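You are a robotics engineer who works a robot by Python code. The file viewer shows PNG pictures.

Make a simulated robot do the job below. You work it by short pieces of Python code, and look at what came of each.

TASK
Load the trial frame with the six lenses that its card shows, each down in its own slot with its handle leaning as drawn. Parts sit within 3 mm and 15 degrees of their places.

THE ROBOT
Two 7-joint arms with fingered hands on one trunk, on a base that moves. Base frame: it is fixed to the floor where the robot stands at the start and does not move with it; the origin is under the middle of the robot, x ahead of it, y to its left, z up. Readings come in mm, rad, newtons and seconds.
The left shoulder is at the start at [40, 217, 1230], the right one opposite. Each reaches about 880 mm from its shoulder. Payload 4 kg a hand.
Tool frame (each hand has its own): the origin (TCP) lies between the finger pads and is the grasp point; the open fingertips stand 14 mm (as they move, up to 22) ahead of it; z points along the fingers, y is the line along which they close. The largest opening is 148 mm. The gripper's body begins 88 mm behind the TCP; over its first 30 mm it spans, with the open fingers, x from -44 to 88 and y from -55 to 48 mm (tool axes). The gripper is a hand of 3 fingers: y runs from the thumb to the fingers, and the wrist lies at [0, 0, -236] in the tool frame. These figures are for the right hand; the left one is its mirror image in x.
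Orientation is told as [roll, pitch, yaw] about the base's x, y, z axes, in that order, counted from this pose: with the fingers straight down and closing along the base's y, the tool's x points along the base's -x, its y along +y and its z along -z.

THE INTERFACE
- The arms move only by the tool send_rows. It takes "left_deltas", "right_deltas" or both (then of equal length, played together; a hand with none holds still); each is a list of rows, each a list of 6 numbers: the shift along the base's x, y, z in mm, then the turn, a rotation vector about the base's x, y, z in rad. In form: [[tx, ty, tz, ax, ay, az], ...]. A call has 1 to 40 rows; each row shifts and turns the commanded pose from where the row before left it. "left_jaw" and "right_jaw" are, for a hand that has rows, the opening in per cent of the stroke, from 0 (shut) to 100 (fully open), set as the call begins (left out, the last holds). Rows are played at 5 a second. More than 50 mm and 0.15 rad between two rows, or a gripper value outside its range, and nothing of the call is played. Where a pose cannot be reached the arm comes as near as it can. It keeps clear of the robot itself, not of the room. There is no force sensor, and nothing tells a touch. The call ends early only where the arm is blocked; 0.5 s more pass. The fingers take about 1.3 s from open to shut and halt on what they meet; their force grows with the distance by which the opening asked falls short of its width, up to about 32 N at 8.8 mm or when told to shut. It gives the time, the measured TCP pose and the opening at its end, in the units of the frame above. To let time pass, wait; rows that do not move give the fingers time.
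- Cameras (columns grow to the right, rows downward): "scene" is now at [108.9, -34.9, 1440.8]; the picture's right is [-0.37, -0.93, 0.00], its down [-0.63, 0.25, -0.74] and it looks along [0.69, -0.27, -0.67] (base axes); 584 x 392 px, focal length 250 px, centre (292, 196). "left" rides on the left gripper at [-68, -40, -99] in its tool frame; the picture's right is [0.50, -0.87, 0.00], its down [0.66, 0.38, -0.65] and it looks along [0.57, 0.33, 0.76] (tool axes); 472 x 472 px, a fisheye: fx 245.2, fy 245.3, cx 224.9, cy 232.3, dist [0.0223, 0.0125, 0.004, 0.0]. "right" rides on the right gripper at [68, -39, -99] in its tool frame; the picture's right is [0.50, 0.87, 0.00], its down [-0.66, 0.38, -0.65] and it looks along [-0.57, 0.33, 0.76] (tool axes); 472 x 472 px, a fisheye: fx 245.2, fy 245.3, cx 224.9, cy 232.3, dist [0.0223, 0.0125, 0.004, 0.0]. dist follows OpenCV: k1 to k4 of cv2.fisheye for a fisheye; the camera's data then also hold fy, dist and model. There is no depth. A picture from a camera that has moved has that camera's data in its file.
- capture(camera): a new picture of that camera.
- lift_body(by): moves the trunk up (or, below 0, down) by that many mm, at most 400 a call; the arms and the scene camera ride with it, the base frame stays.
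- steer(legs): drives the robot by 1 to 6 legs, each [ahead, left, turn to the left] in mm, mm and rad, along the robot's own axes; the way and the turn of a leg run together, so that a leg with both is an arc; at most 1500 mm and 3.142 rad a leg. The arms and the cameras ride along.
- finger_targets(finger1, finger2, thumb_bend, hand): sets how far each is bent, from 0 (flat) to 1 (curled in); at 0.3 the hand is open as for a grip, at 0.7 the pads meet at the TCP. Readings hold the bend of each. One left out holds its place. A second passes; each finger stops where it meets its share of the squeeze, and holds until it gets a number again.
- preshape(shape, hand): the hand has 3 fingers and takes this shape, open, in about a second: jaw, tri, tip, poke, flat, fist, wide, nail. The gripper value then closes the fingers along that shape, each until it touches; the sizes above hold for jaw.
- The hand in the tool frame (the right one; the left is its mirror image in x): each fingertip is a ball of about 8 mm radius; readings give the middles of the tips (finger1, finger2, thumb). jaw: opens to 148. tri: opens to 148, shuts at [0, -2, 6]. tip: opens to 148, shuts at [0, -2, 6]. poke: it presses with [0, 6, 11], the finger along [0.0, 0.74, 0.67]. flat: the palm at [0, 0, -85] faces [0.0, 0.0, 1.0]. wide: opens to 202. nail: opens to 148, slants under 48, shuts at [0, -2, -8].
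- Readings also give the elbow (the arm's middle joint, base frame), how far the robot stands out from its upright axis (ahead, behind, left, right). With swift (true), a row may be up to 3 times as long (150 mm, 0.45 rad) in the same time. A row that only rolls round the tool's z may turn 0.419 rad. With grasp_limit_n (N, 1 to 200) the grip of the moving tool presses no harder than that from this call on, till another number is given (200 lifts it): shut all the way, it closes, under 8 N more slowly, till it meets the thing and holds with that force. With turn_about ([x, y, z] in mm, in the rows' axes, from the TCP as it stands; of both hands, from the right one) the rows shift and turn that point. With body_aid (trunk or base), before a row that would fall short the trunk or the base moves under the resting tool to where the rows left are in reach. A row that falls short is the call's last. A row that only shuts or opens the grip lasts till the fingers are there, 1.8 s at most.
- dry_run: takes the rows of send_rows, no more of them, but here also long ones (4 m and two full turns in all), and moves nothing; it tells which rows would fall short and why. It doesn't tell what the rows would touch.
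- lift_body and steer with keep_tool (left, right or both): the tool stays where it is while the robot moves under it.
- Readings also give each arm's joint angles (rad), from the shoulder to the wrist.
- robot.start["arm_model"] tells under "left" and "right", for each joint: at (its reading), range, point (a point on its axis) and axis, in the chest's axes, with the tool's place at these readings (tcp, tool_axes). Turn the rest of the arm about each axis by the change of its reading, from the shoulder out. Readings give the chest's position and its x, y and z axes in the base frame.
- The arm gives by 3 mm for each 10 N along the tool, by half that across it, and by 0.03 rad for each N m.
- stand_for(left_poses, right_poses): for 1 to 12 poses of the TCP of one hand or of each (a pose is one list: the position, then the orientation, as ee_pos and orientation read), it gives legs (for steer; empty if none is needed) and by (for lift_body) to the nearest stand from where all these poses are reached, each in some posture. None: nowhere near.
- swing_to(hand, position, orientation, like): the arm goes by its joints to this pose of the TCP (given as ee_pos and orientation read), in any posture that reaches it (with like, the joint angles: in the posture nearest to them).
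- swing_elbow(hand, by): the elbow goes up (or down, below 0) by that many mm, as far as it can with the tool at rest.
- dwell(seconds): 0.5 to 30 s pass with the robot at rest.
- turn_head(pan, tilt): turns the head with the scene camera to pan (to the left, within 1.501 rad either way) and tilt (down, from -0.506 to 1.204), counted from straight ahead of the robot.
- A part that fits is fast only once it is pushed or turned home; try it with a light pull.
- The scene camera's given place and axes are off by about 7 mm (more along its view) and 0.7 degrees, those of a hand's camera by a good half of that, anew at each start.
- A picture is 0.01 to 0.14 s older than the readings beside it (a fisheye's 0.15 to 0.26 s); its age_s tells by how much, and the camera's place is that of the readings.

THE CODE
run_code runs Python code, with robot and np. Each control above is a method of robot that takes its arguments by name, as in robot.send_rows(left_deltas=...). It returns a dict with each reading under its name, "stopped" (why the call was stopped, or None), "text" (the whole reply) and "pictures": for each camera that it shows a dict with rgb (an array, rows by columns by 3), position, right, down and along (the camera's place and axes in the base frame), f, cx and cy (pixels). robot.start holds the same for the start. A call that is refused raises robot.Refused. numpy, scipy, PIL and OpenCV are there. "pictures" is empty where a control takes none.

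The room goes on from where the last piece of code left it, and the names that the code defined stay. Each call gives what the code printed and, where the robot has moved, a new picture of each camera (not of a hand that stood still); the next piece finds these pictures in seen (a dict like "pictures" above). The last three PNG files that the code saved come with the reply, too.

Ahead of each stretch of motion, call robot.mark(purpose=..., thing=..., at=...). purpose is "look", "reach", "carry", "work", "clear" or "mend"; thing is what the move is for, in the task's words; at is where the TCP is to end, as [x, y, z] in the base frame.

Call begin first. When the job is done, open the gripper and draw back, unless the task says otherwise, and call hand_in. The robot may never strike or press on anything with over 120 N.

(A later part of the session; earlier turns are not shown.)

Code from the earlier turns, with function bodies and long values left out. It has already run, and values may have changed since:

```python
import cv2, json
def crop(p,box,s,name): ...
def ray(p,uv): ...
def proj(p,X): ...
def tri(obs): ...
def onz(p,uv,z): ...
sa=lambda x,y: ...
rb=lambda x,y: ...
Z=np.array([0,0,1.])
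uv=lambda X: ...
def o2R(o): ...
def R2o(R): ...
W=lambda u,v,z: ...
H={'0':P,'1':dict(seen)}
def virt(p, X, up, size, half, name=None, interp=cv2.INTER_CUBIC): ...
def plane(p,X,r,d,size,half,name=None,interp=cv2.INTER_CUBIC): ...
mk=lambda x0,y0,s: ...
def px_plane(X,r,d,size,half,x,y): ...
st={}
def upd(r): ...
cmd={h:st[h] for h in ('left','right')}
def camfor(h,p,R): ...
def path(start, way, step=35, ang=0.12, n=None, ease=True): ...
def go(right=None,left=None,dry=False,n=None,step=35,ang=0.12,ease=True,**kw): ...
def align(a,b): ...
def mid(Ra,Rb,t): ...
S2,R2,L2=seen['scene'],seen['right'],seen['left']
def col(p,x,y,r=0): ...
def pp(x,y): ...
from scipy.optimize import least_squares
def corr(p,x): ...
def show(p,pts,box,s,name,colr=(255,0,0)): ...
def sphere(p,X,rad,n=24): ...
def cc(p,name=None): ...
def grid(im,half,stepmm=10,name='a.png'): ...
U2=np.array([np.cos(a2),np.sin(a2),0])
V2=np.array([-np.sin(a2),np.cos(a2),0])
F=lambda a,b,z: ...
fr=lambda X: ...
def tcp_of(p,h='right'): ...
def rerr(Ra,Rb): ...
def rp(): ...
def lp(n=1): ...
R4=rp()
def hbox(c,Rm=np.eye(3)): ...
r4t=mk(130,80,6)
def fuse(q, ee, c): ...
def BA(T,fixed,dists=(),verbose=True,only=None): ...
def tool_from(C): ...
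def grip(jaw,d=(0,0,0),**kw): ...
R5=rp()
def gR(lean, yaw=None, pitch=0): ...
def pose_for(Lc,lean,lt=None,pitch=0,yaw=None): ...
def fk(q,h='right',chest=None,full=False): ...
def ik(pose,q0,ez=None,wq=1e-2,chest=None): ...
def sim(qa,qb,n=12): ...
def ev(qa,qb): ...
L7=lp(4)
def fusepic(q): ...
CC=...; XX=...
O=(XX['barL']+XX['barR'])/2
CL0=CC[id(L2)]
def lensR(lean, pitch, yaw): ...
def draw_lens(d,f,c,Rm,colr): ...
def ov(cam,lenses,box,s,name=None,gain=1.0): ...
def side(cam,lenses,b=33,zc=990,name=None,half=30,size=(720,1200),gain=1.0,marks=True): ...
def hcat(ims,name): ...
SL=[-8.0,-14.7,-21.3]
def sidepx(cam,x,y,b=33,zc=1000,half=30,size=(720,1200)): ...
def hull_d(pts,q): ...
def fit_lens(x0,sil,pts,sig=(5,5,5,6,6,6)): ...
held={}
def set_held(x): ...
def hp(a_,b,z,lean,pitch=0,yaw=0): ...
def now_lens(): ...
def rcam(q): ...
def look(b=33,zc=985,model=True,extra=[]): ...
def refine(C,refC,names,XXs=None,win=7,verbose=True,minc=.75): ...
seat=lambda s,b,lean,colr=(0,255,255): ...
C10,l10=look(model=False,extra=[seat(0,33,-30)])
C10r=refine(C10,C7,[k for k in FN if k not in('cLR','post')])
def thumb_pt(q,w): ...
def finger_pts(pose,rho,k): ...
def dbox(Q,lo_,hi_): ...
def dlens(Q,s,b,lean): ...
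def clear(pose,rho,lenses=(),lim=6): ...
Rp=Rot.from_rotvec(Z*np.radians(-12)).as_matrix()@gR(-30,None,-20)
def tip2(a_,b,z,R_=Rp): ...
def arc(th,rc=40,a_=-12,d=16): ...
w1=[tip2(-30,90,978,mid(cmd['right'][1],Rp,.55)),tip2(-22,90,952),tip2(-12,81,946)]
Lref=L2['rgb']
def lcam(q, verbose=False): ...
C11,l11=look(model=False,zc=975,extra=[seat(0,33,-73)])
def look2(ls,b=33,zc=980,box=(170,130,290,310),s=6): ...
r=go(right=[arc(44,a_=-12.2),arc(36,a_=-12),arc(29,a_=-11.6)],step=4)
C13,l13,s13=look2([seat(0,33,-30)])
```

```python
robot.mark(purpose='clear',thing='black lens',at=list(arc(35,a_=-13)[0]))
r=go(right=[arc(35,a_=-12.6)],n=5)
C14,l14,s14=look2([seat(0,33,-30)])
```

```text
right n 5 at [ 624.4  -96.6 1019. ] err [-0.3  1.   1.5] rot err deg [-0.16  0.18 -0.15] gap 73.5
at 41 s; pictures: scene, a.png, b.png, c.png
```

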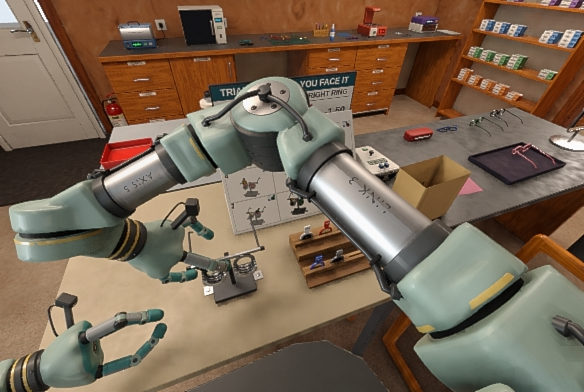

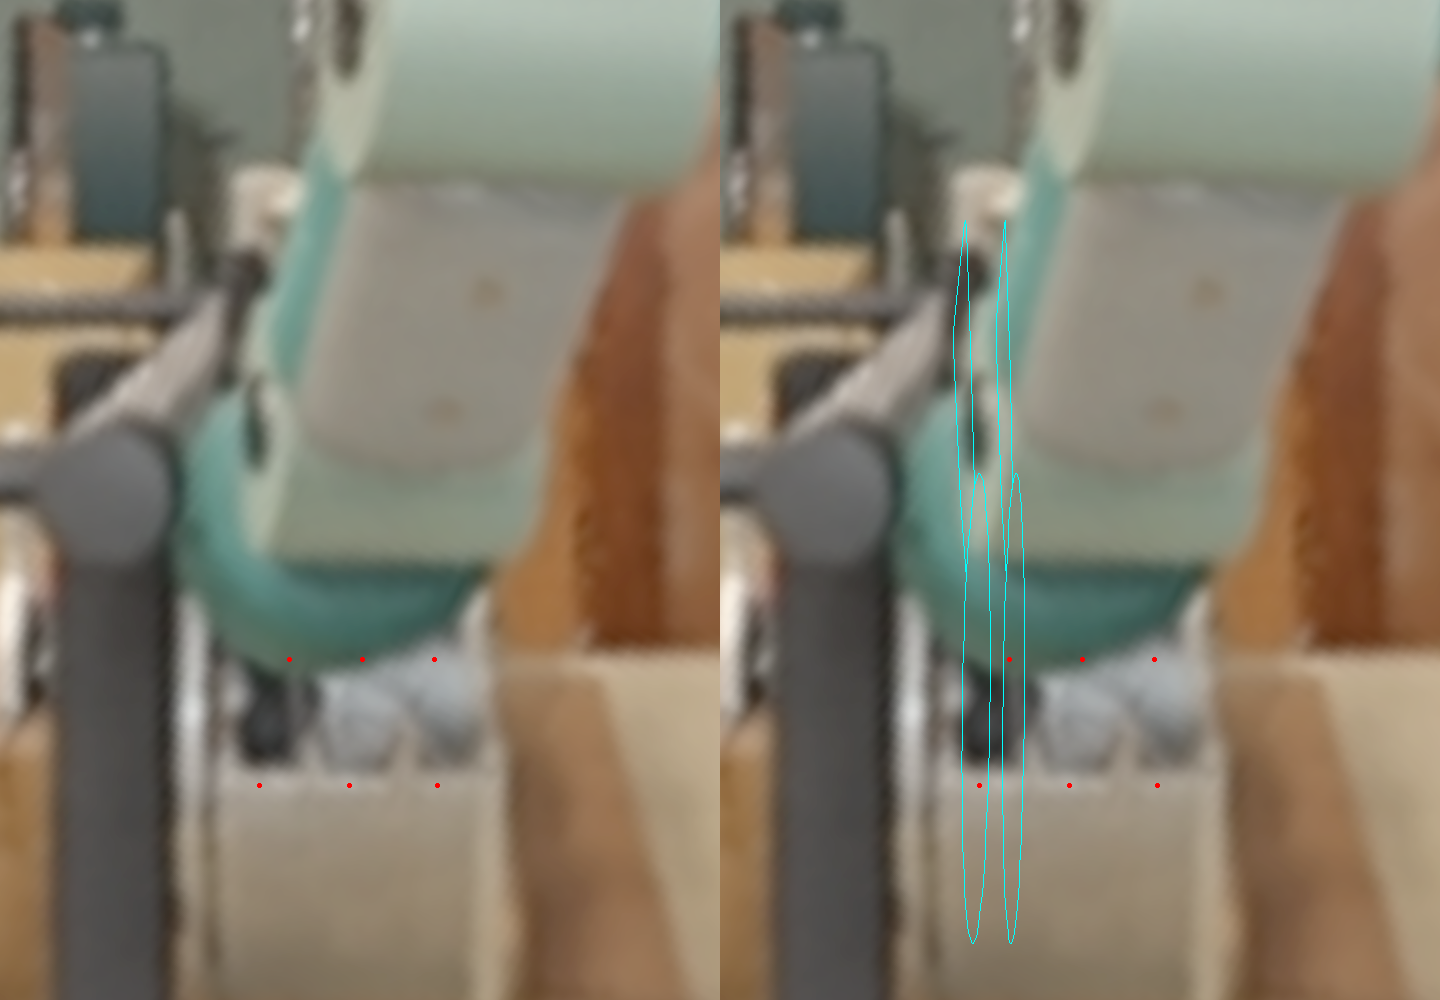

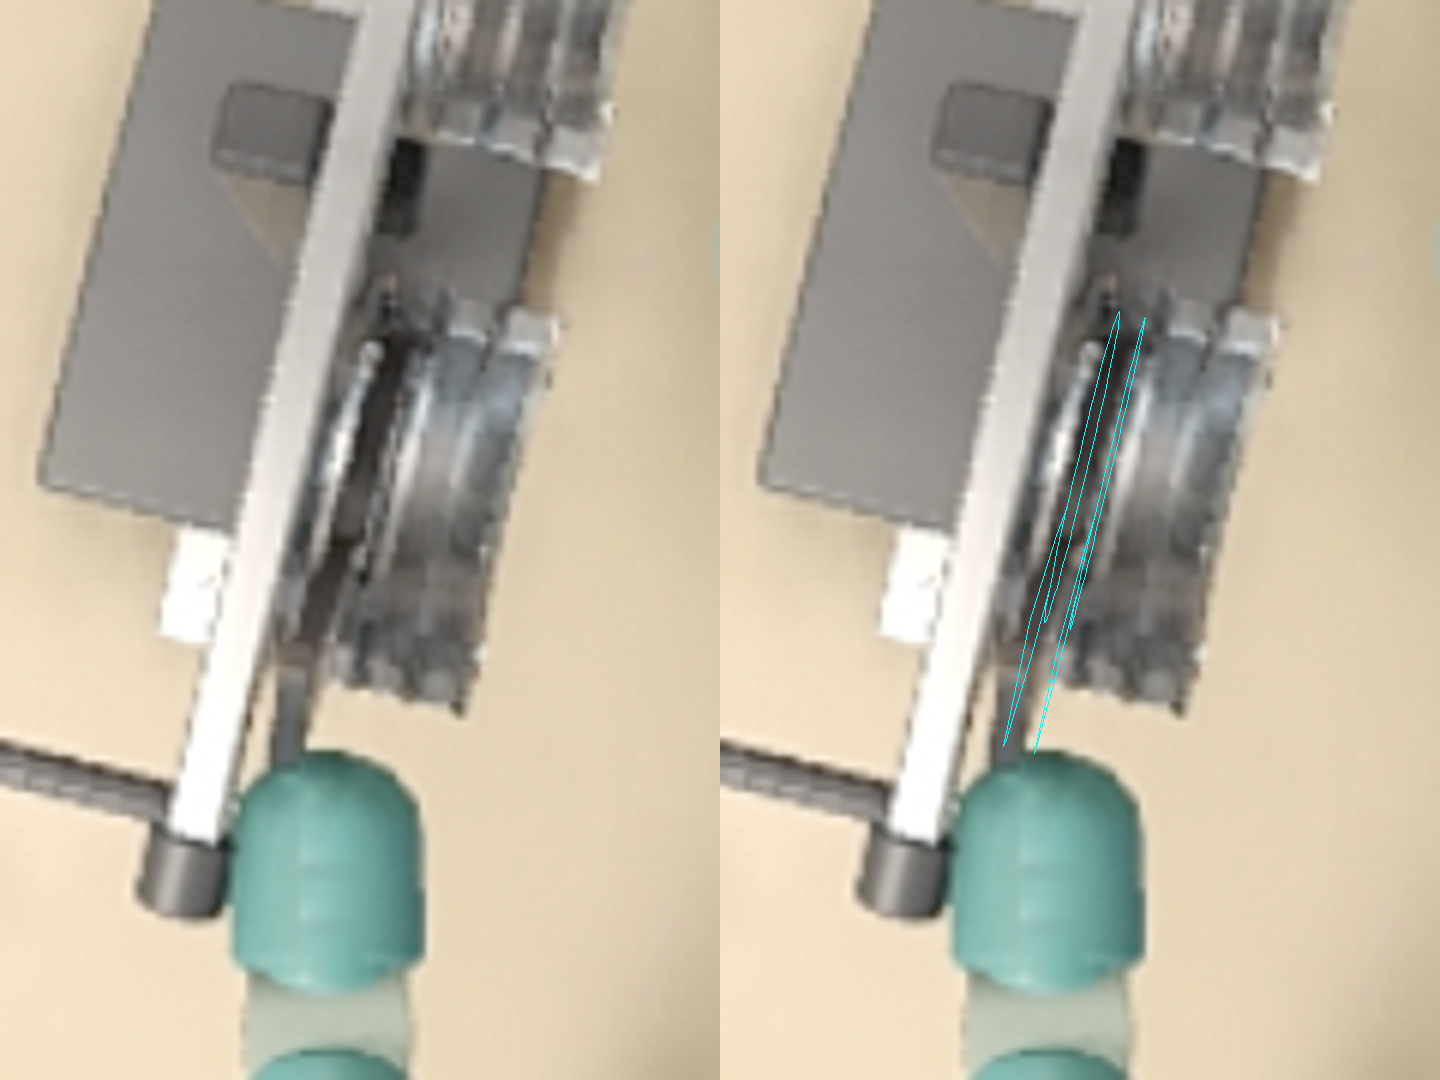

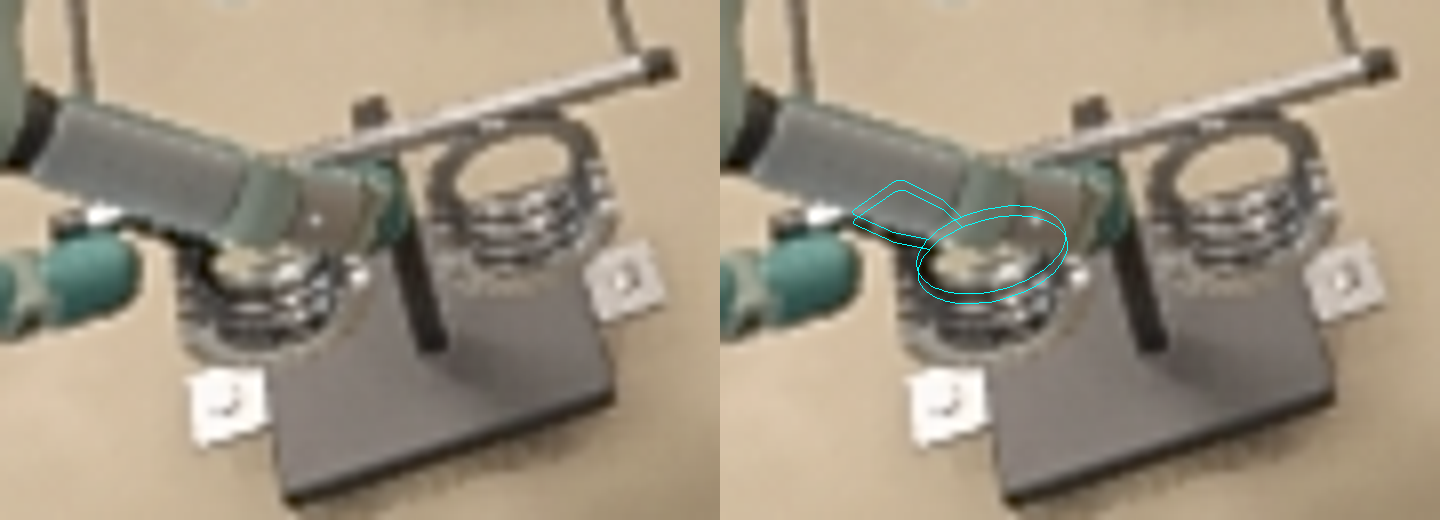

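```python
FN2=['cRR','cRL','barR','barL','screwR','screwL','baseBR','baseBL','tipL','sheetBL','rackFLtop','post']
XX['post']=F(8.6,-0.3,992)
C11r=refine(C11,C10r,FN2);C13r=refine(C13,C11r,FN2);C14r=refine(C14,C13r,FN2)
hcat([ov(C13r,[seat(0,33,-30)],(200,215,250,285),14,gain=1.5),ov(C14r,[seat(0,33,-30)],(200,215,250,285),14,gain=1.5)],'a.png')
hcat([side(l13,[],zc=995,gain=1.4,size=(720,720),half=20),side(l14,[],zc=995,gain=1.4,size=(720,720),half=20)],'b.png')
hcat([ov(s13,[],(185,252,225,285),18,gain=1.4),ov(s14,[],(185,252,225,285),18,gain=1.4)],'c.png')
```

```text
cam shift [-0.7 -0.6 -2.1] [('cRR', 0.88, np.float64(1.1)), ('barL', 0.8, np.float64(0.9)), ('baseBR', 0.99, np.float64(0.2)), ('baseBL', 0.99, np.float64(0.4)), ('sheetBL', 0.96, np.float64(0.3)), ('rackFLtop', 0.95, np.float64(0.6)), ('post', 0.9, np.float64(1.5))]
cam shift [-1.1  0.1 -2.2] [('cRR', 0.9, np.float64(0.1)), ('cRL', 0.97, np.float64(0.1)), ('barL', 0.87, np.float64(0.5)), ('screwL', 0.85, np.float64(4.0)), ('baseBR', 0.99, np.float64(0.2)), ('baseBL', 0.98, np.float64(0.2)), ('sheetBL', 0.96, np.float64(0.1)), ('rackFLtop', 0.96, np.float64(0.5))]
cam shift [ 0.  -1.4 -1.3] [('cRR', 0.95, np.float64(0.1)), ('cRL', 0.97, np.float64(0.3)), ('barR', 0.94, np.float64(0.3)), ('barL', 0.97, np.float64(0.1)), ('screwR', 0.85, np.float64(0.6)), ('screwL', 0.92, np.float64(0.7)), ('baseBR', 0.99, np.float64(0.0)), ('baseBL', 0.98, np.float64(0.3)), ('tipL', 0.99, np.float64(2.6)), ('sheetBL', 0.97, np.float64(0.1)), ('rackFLtop', 0.97, np.float64(0.3)), ('post', 0.99, np.float64(0.1))]
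at 41 s; pictures: a.png, b.png, c.png
```

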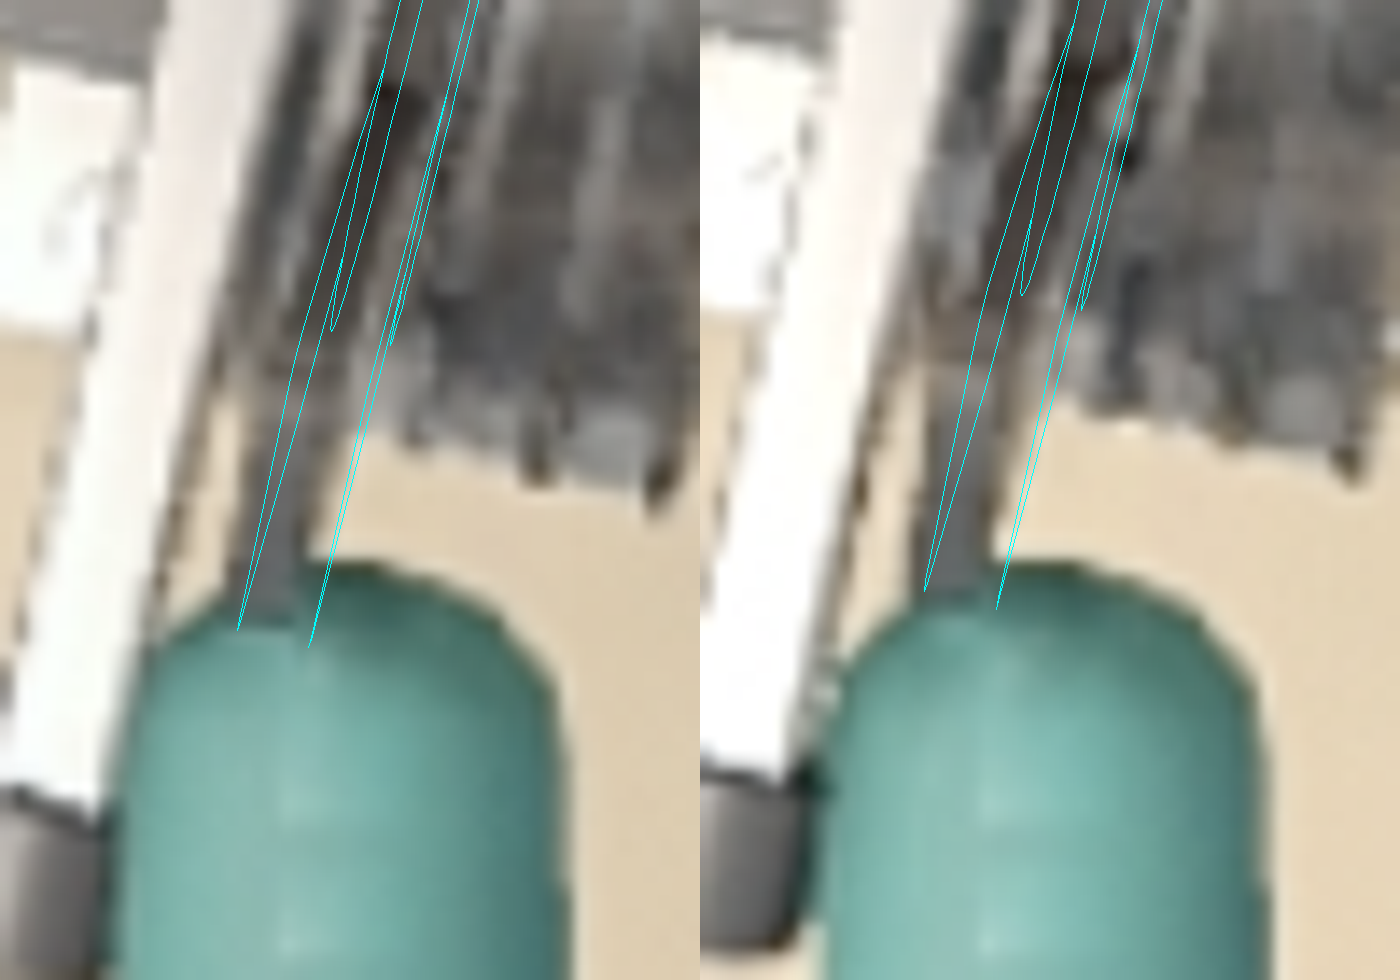

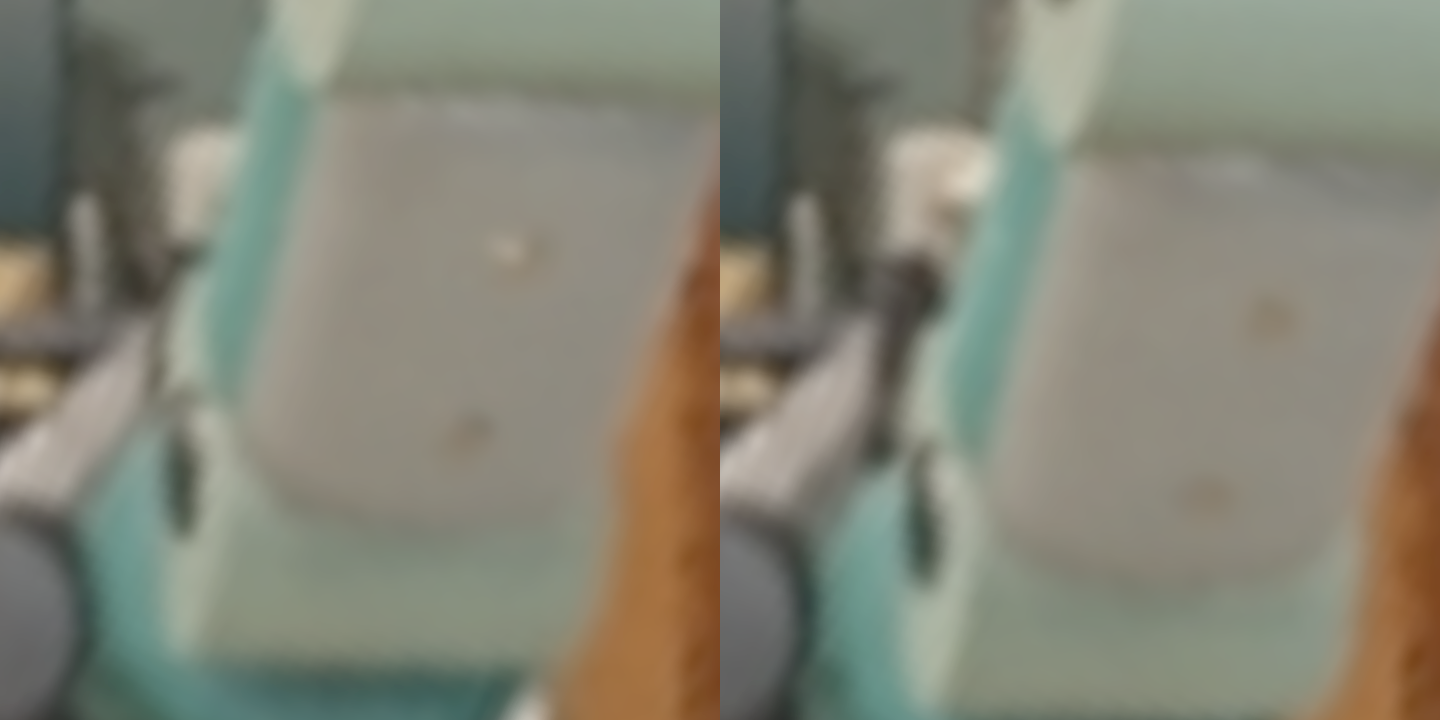

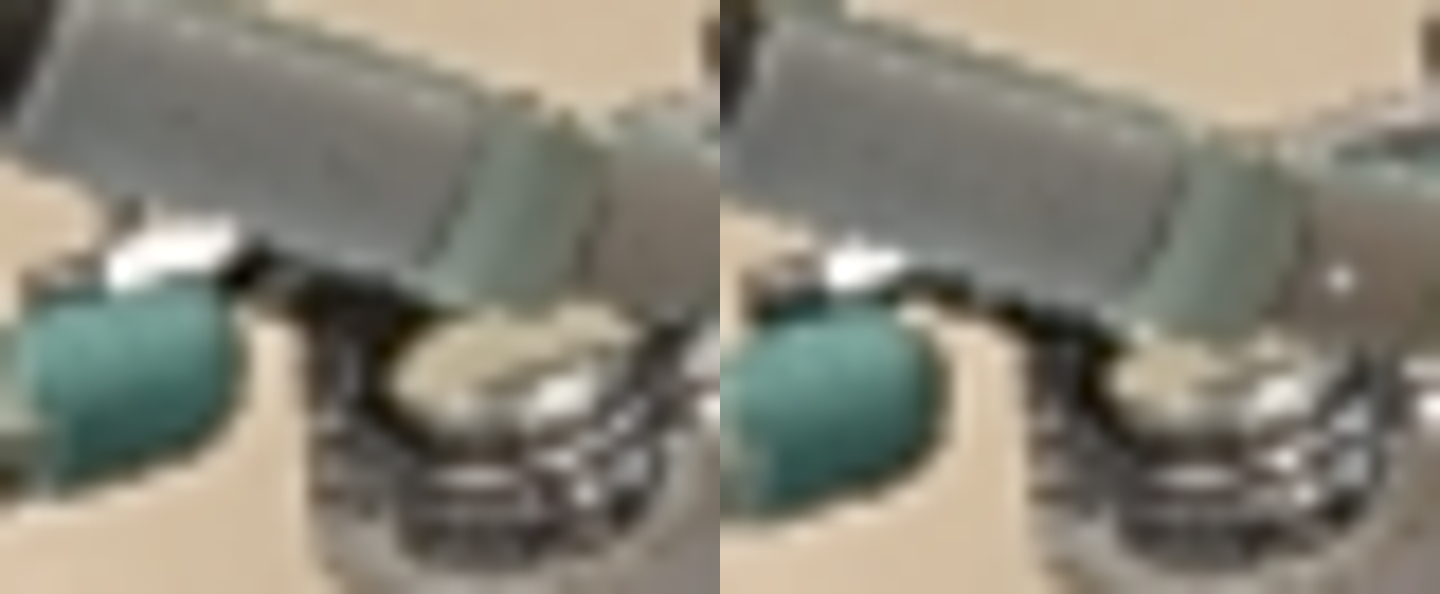

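```python
RN=['green','purple','yellow','red','psl','rsl','gsl','ksl','railBR','railFR','rackFRtop','rackFLtop','railBL','blue','grey']
C4=CC[id(R4)];C5=refine(cc(R5),C4,RN,win=9)
for C_,q in((C4,(530,797)),(C5,(528,829))):
    p_,R_=tool_from(C_);o,d=ray(C_,r4t(*q))
    X=o+d*((XX['black']-o)@V2)/(d@V2);print('tcp',uv(p_),'top',uv(X),'in tool',(R_.T@(X-p_)).round(1))
print(uv(XX['black']))
```

```text
cam shift [-1.  -0.1 -1.9] [('green', 0.88, np.float64(0.5)), ('purple', 0.98, np.float64(0.3)), ('yellow', 0.98, np.float64(0.5)), ('red', 0.88, np.float64(0.8)), ('psl', 0.99, np.float64(0.3)), ('rsl', 0.81, np.float64(0.2)), ('gsl', 0.97, np.float64(0.2)), ('ksl', 0.98, np.float64(0.3)), ('railBR', 0.99, np.float64(0.5)), ('railFR', 0.96, np.float64(0.3)), ('rackFRtop', 0.98, np.float64(0.5)), ('rackFLtop', 0.94, np.float64(0.5)), ('blue', 0.96, np.float64(0.3)), ('grey', 0.92, np.float64(0.3))]
tcp [ 590.3 -452.1  932.5] top [ 593.4 -451.9  931.5] in tool [-0.3 -3.2  1. ]
tcp [ 590.5 -452.3  928.9] top [ 593.7 -451.9  932. ] in tool [-0.5 -3.2 -3.1]
[ 593.4 -451.9  931.4]
at 41 s; pictures: none, as the robot has not moved
```

```python
Rq=mid(Rp,gR(0),.15)
w=[tip2(-18,76,988),tip2(-24,78,1008),tip2(-26,66,1034,Rq)]
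for q in w: print(clear(q,45,[(0,33,-31)]))
r=go(right=w,step=14,ease=False)
def grasp_pose(k,dz=0.): return (XX[k]-3.1*U2+Z*dz,gR(0))
g=grasp_pose('red')
robot.mark(purpose='reach',thing='red lens',at=list(g[0]))
w=[(F(0,-90,1060),mid(Rq,gR(0),.55)),(g[0]+Z*60+V2*25,gR(0)),(g[0]+Z*22,gR(0))]
r=go(right=w,step=36,right_jaw=19)
print(r['right_joint angles'])
Ra=rp();Ca=refine(rcam(Ra),C4,[k for k in RN if k!='ksl'],win=9)
show(Ca,hbox(XX['red'])+hbox(XX['purple'])+hbox(XX['white'])+hbox(XX['yellow']),(130,60,330,300),5,'a.png')
l=lcam(lp(4));sc_=robot.capture(camera='scene')['pictures']['scene'];sc_['cam']='scene'
ls=[seat(0,33,-30)]
hcat([side(l,[],zc=980,gain=1.4,size=(720,1000)),side(l,ls,zc=980,gain=1.4,size=(720,1000))],'b.png')
hcat([ov(cc(sc_),[],(180,240,270,305),8,gain=1.4),ov(cc(sc_),ls,(180,240,270,305),8,gain=1.4)],'c.png')
```

```text
{'f2-knobL': 5.0}
{}
{}
right n 5 at [ 613.9 -102.  1063.4] err [-0.   0.4  1.6] rot err deg [-0.13  0.17 -0.07] gap 73.5
right n 13 at [ 670.4 -398.9  978.2] err [-0.3 -1.2  0.7] rot err deg [-0.11  0.12 -0.29] gap 27.2
[1.588, 0.925, -1.642, 1.843, -2.155, 1.831, 0.374]
cam shift [ 0.6 -0.4  3.1] [('psl', 0.8, np.float64(1.3)), ('rsl', 0.77, np.float64(0.1)), ('gsl', 0.83, np.float64(7.3)), ('railBR', 0.84, np.float64(3.6)), ('rackFRtop', 0.87, np.float64(5.6))]
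at 46 s; pictures: scene, right, a.png, b.png, c.png
```

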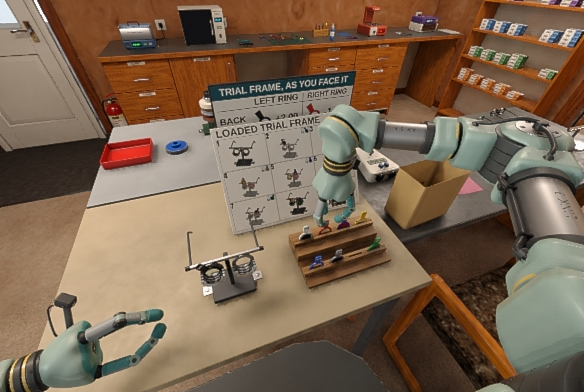

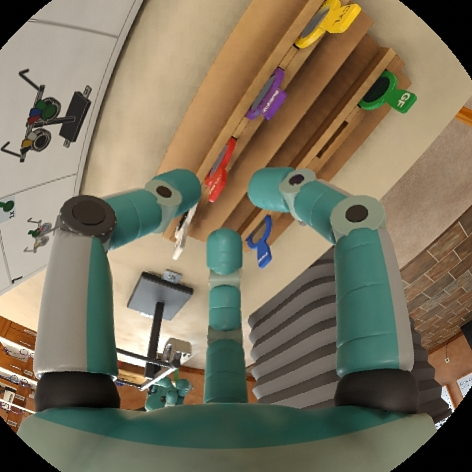

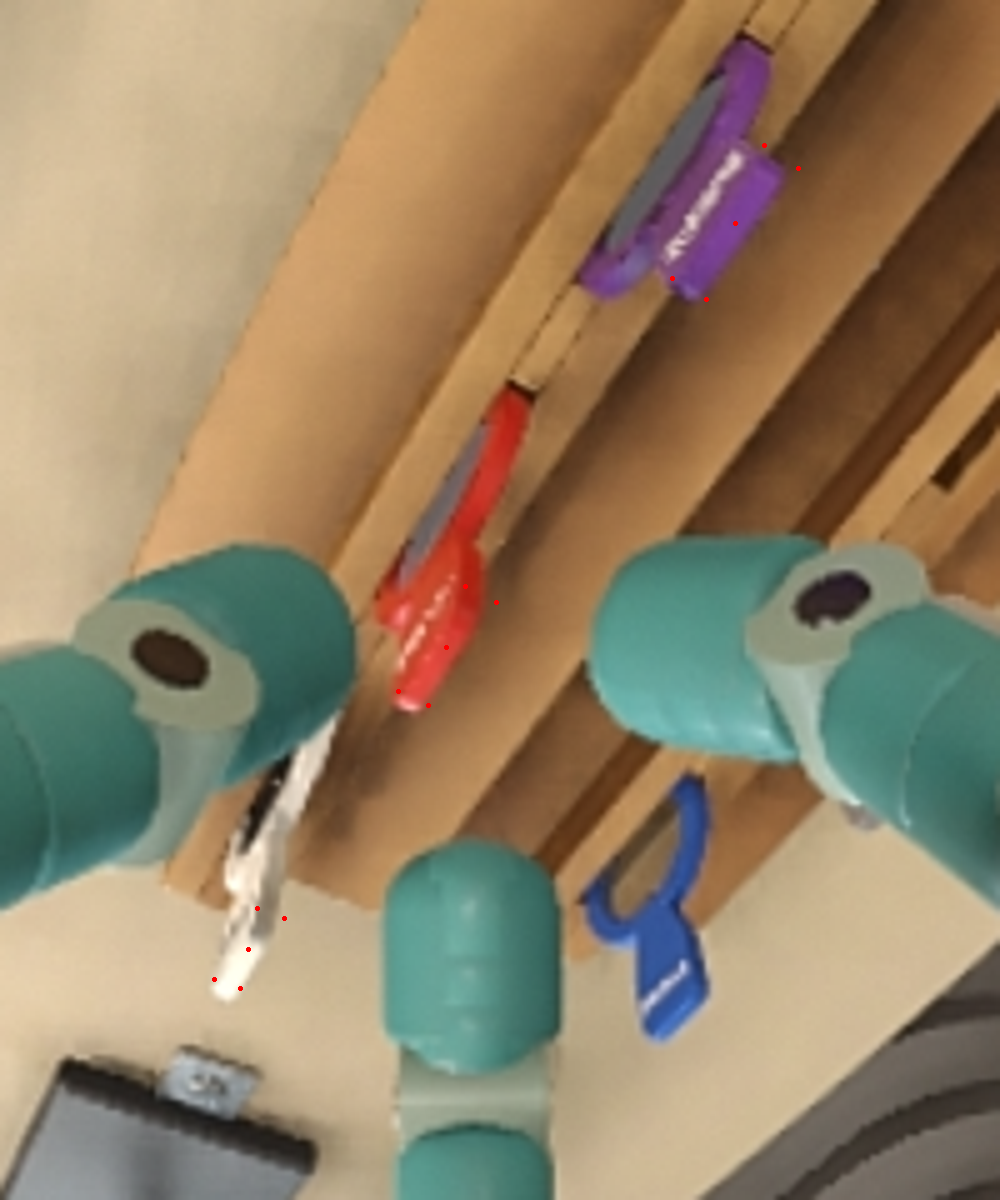

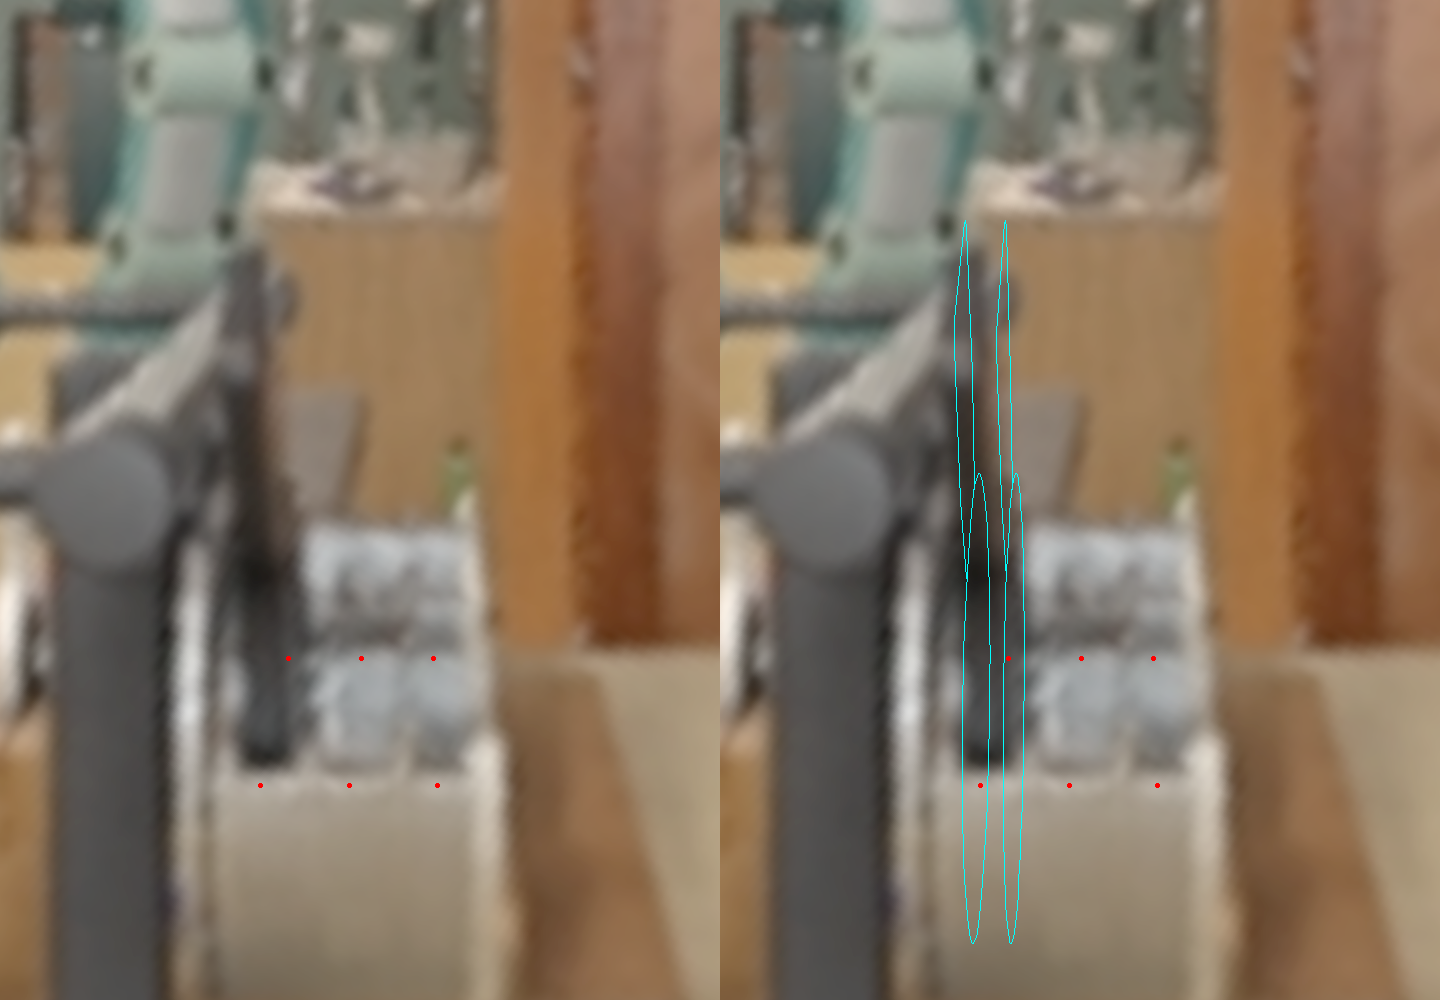

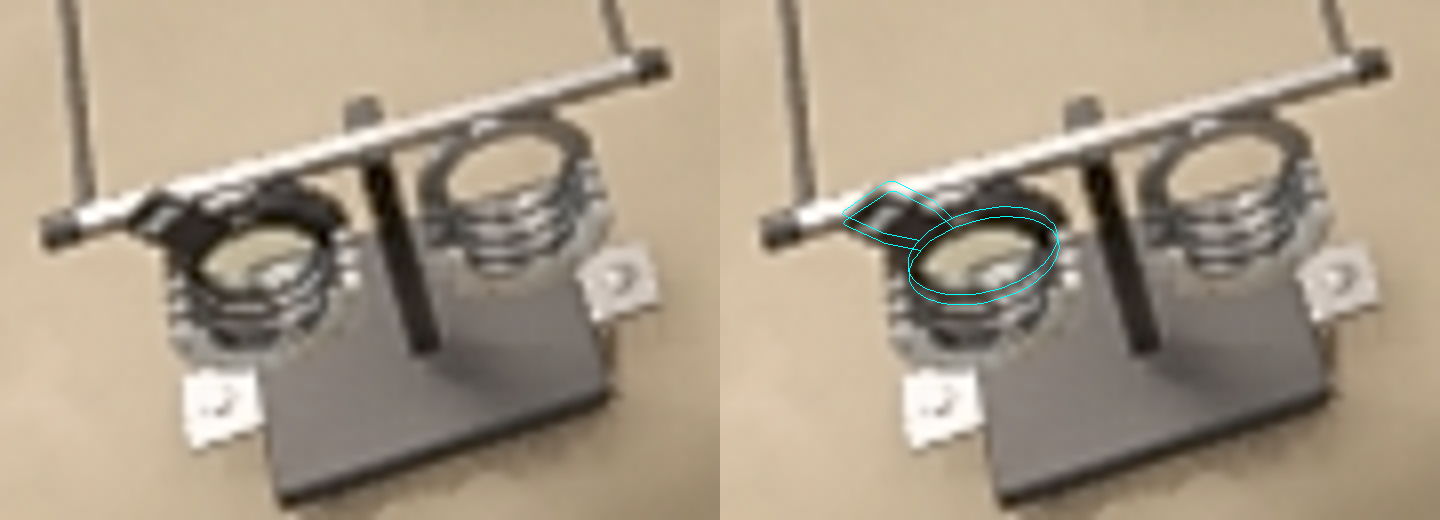

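```python
def pnp(C,obs,verbose=True):
    sig=np.array([1.5,1.5,1.5,.002,.002,.002])
    s=least_squares(lambda x:np.concatenate([x/sig]+[(proj(corr(C,x),XX[k])[0]-np.array(q))/.6 for k,q in obs.items()]),np.zeros(6),x_scale=sig,loss='soft_l1');C2=corr(C,s.x)
    p_,R_=tool_from(C2)
    if verbose: print('true - cmd',(fr(p_)-fr(cmd['right'][0])).round(1),{k:round(float(np.linalg.norm(proj(C2,XX[k])[0]-q)),1) for k,q in obs.items()})
    return C2
g5=mk(130,60,5)
Ca=pnp(rcam(Ra),{'red':g5(440,655),'purple':g5(729,230),'white':g5(243,958),'blue':g5(678,1010),'rsl':g5(521,390),'psl':g5(757,42)})
def top_in_tool(C,q,X):
    p_,R_=tool_from(C);o,d=ray(C,q);Y=o+d*(X[2]-o[2])/d[2];print('top',uv(Y),'vs',uv(X),'in tool',(R_.T@(Y-p_)).round(1));return Y
Y=top_in_tool(Ca,g5(440,655),XX['red'])
```

```text
true - cmd [ 0.1 -1.7  1.2] {'red': 0.3, 'purple': 1.0, 'white': 0.4, 'blue': 0.8, 'rsl': 0.1, 'psl': 0.9}
top [ 673.9 -397.9  955.5] vs [ 673.9 -397.7  955.5] in tool [-1.5 -3.2 23.1]
at 46 s; pictures: none, as the robot has not moved
```

```python
g=grasp_pose('red');r=go(right=[(g[0]+V2*1.4,g[1])],step=7)
Rb=rp();Cb=rcam(Rb)
show(Cb,hbox(XX['red'])+hbox(XX['purple'])+hbox(XX['white'])+hbox(XX['blue']),(130,80,330,300),6,'a.png')
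```

```text
right n 5 at [ 671.8 -395.2  955. ] err [ 1.   1.  -0.5] rot err deg [-0.11  0.12 -0.29] gap 27.2
at 47 s; pictures: scene, right, a.png
```

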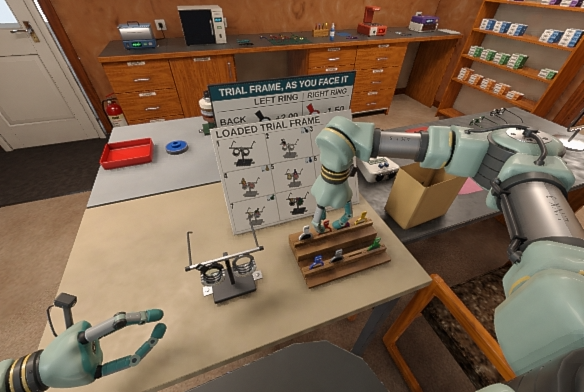

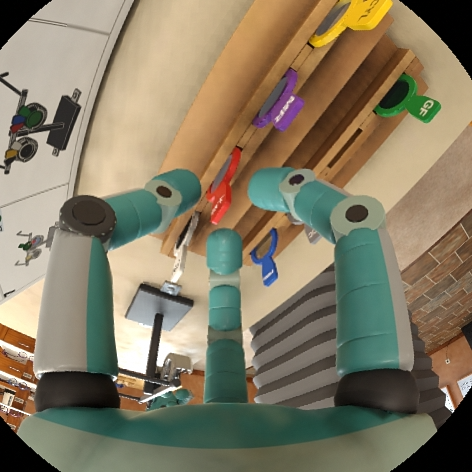

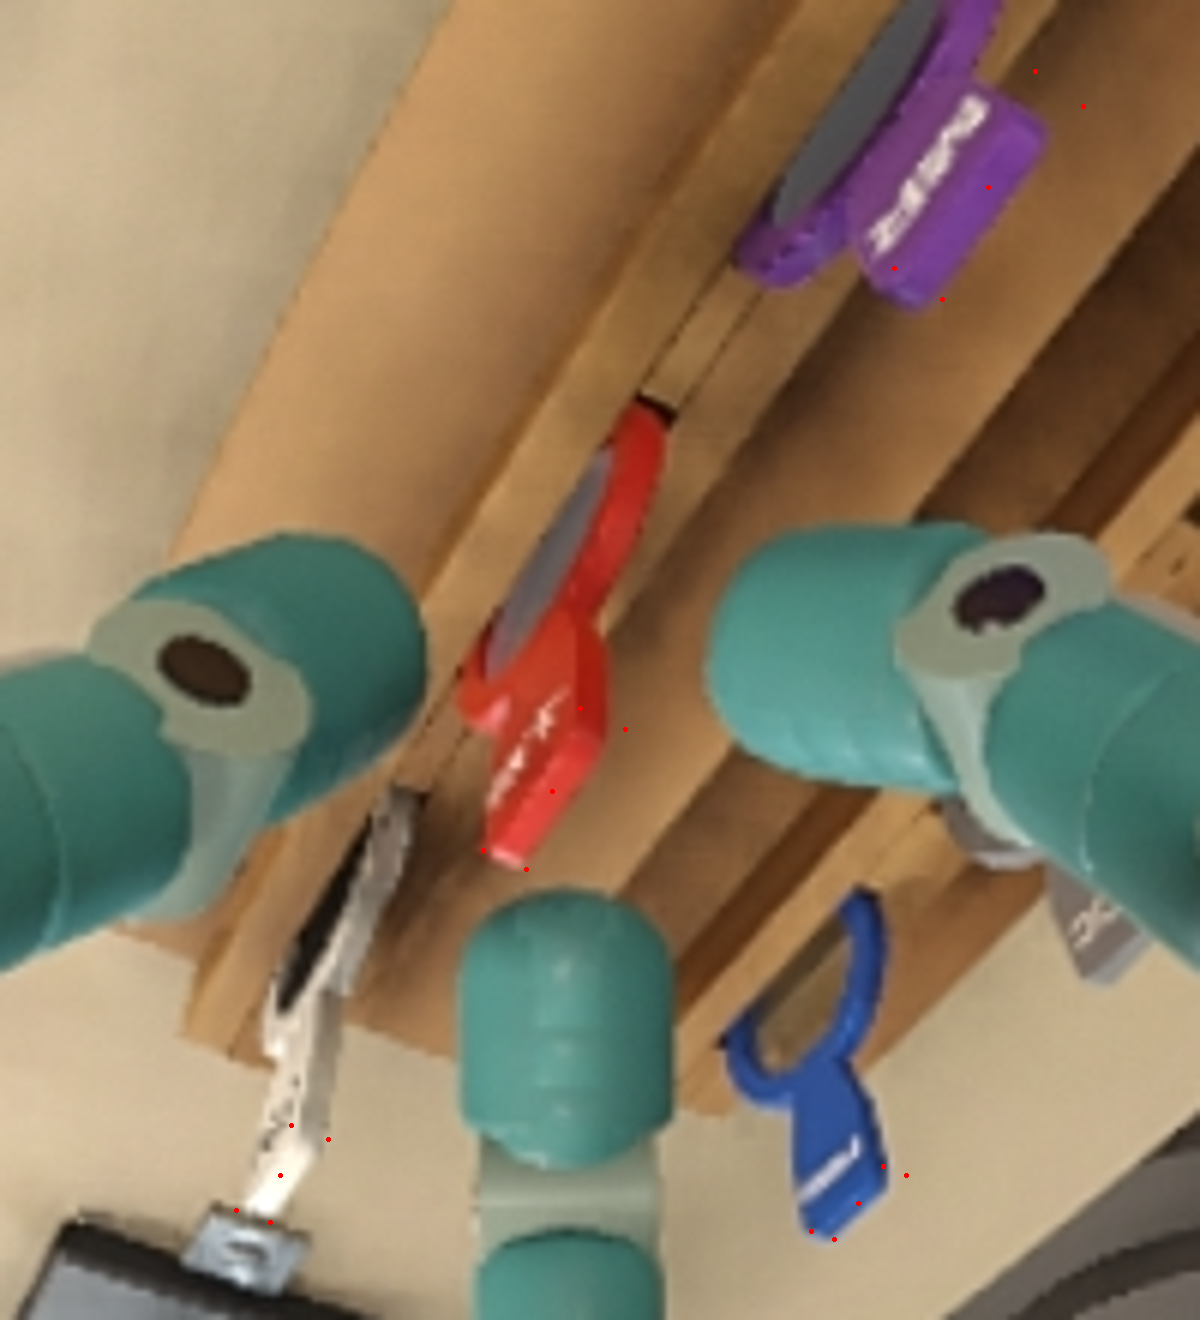

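```python
Cb=pnp(Cb,{'red':r4t(545,800),'purple':r4t(965,210),'white':r4t(278,1182),'blue':r4t(848,1207),'rsl':r4t(657,405)})
p_,R_=tool_from(Cb);print('top in tool',(R_.T@(XX['red']-p_)).round(1))
if abs((R_.T@(XX['red']-p_))[2])<2.5:
    r=grip(0,grasp_limit_n=12)
    Rc=rp();Cc=refine(rcam(Rc),Cb,['purple','white','blue','rsl','psl','green','railBR'],win=9)
    p_,R_=tool_from(Cc);print('top in tool',(R_.T@(XX['red']-p_)).round(1));crop(Rc,(130,80,330,300),6,'a.png')
```

```text
true - cmd [ 1.  -1.4  0.7] {'red': 0.4, 'purple': 1.0, 'white': 0.6, 'blue': 0.5, 'rsl': 1.6}
top in tool [ 0.1 -2.1  0.6]
gap 4.3 [[6.4, 4.1, 6.2], [-5.7, 3.1, 6.1], [-1.5, -10.5, 6.0]] [0.71, 0.71, 0.68] [ 671.8 -395.2  955. ] None
cam shift [ 0.3 -1.8 -0.1] [('purple', 0.9, np.float64(0.1)), ('white', 0.92, np.float64(0.2)), ('blue', 0.98, np.float64(0.0)), ('rsl', 0.92, np.float64(0.4)), ('psl', 0.96, np.float64(0.0)), ('green', 0.98, np.float64(0.1)), ('railBR', 0.99, np.float64(0.0))]
top in tool [ 0.1 -2.  -0.6]
at 49 s; pictures: scene, right, a.png
```

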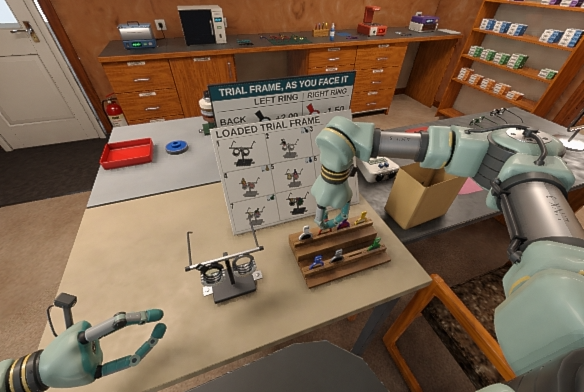

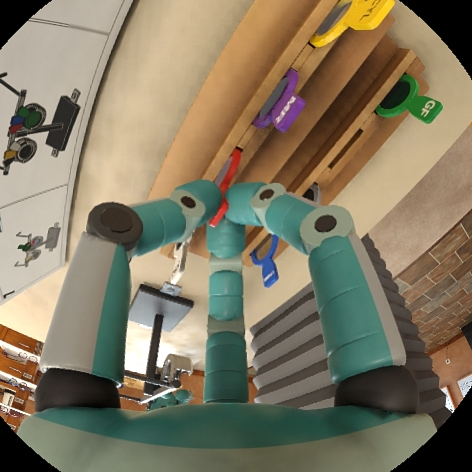

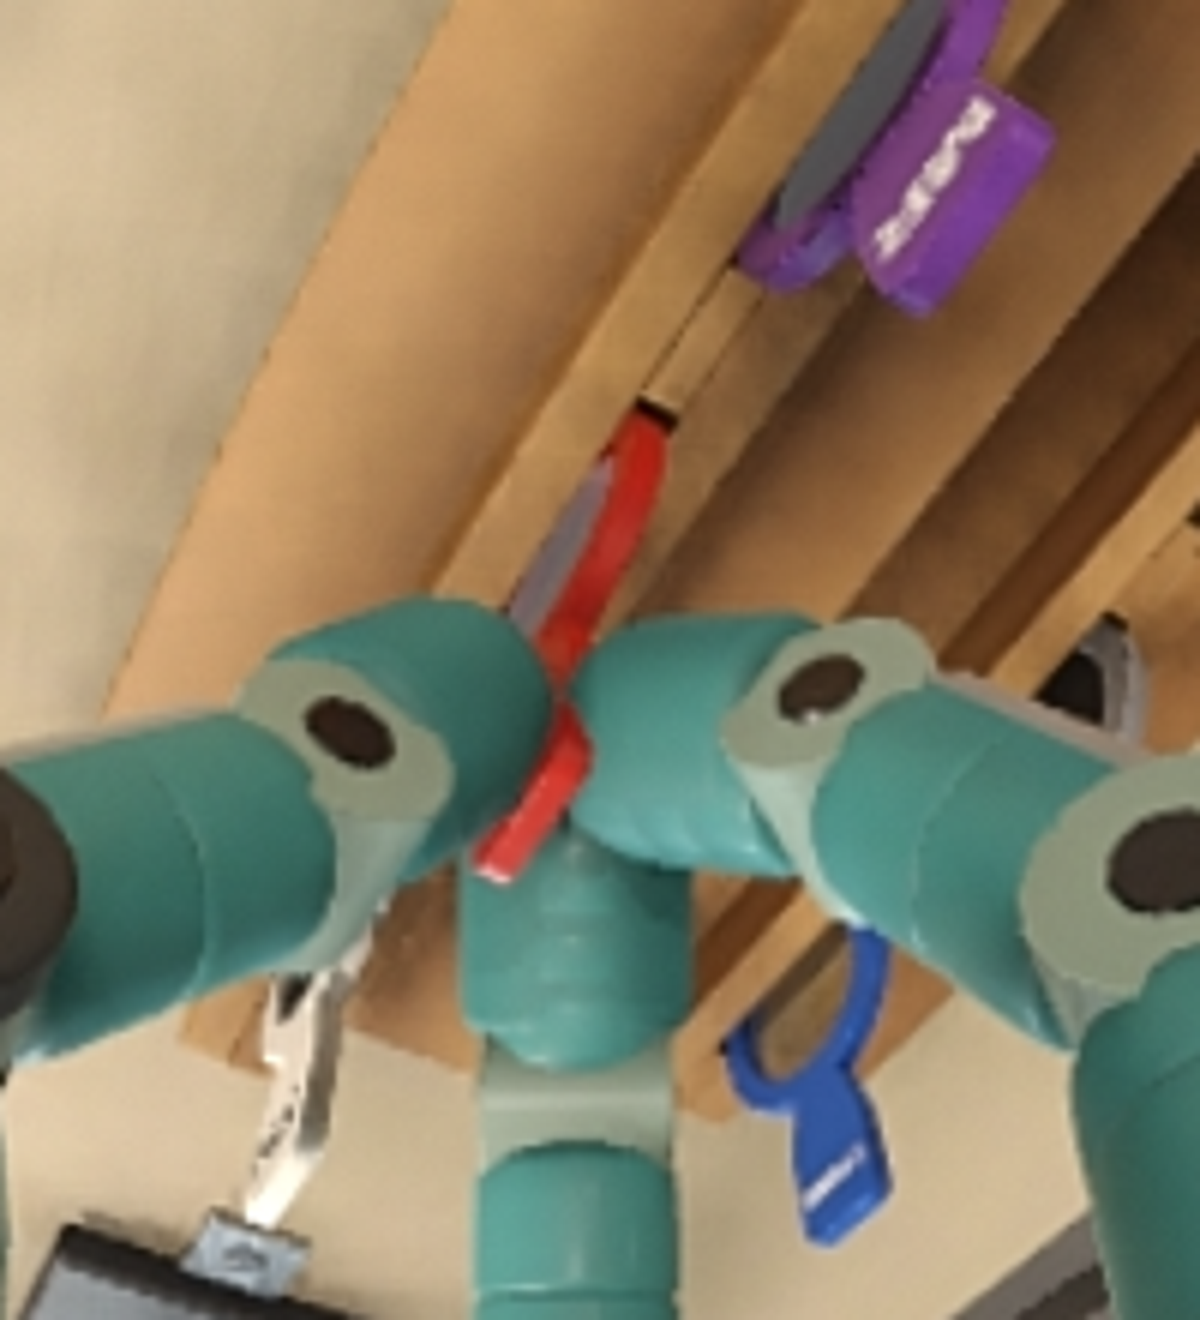

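```python
def nominal_held(cz=43.2,cy=-1.8):
    held['c']=np.array([0,cy,cz]);held['R']=gR(0).T@lensR(0,1.0,-2.3)
nominal_held()
BR,BL=-33.6,33.0;ZS=962.
robot.mark(purpose='carry',thing='red lens',at=list(hp(SL[0],BR,ZS,-15)[0]))
p0,R0_=cmd['right']
w=[(p0+Z*12,R0_),(p0+Z*34,R0_),hp(42,-245,1000,0),hp(-5,-150,1016,-5),hp(-17,-60,1008,-13),hp(-12,BR,989,-15)]
rows=path(cmd['right'],w[:2],step=12,ease=False)
r=go(right=w[:2],step=11,ease=False,n=4) if False else None
def go2(segs,**kw):
    # segs: list of (waypoints, step); played as one call
    rows=[];cur=cmd['right']
    for way,step,ease in segs: rows+=path(cur,way,step=step,ease=ease);cur=way[-1]
    r=robot.send_rows(right_deltas=rows,**kw);upd(r);cmd['right']=cur
    print('n',len(rows),'at',fr(st['right'][0]),'err',(fr(st['right'][0])-fr(cur[0])).round(1),'gap',r['right_finger_gap'],r['right_fingertips'],r['stopped'] or '');return r
r=go2([([w[1]],10,False),(w[2:],36,True)])
C15,l15=look(b=BR,zc=995)
```

```text
n 16 at [ -13.8  -21.4 1031. ] err [0.8 1.1 0.3] gap 4.3 [[6.4, 4.1, 6.2], [-5.7, 3.1, 6.1], [-1.5, -10.5, 6.0]]
at 53 s; pictures: scene, right, a.png, b.png
```

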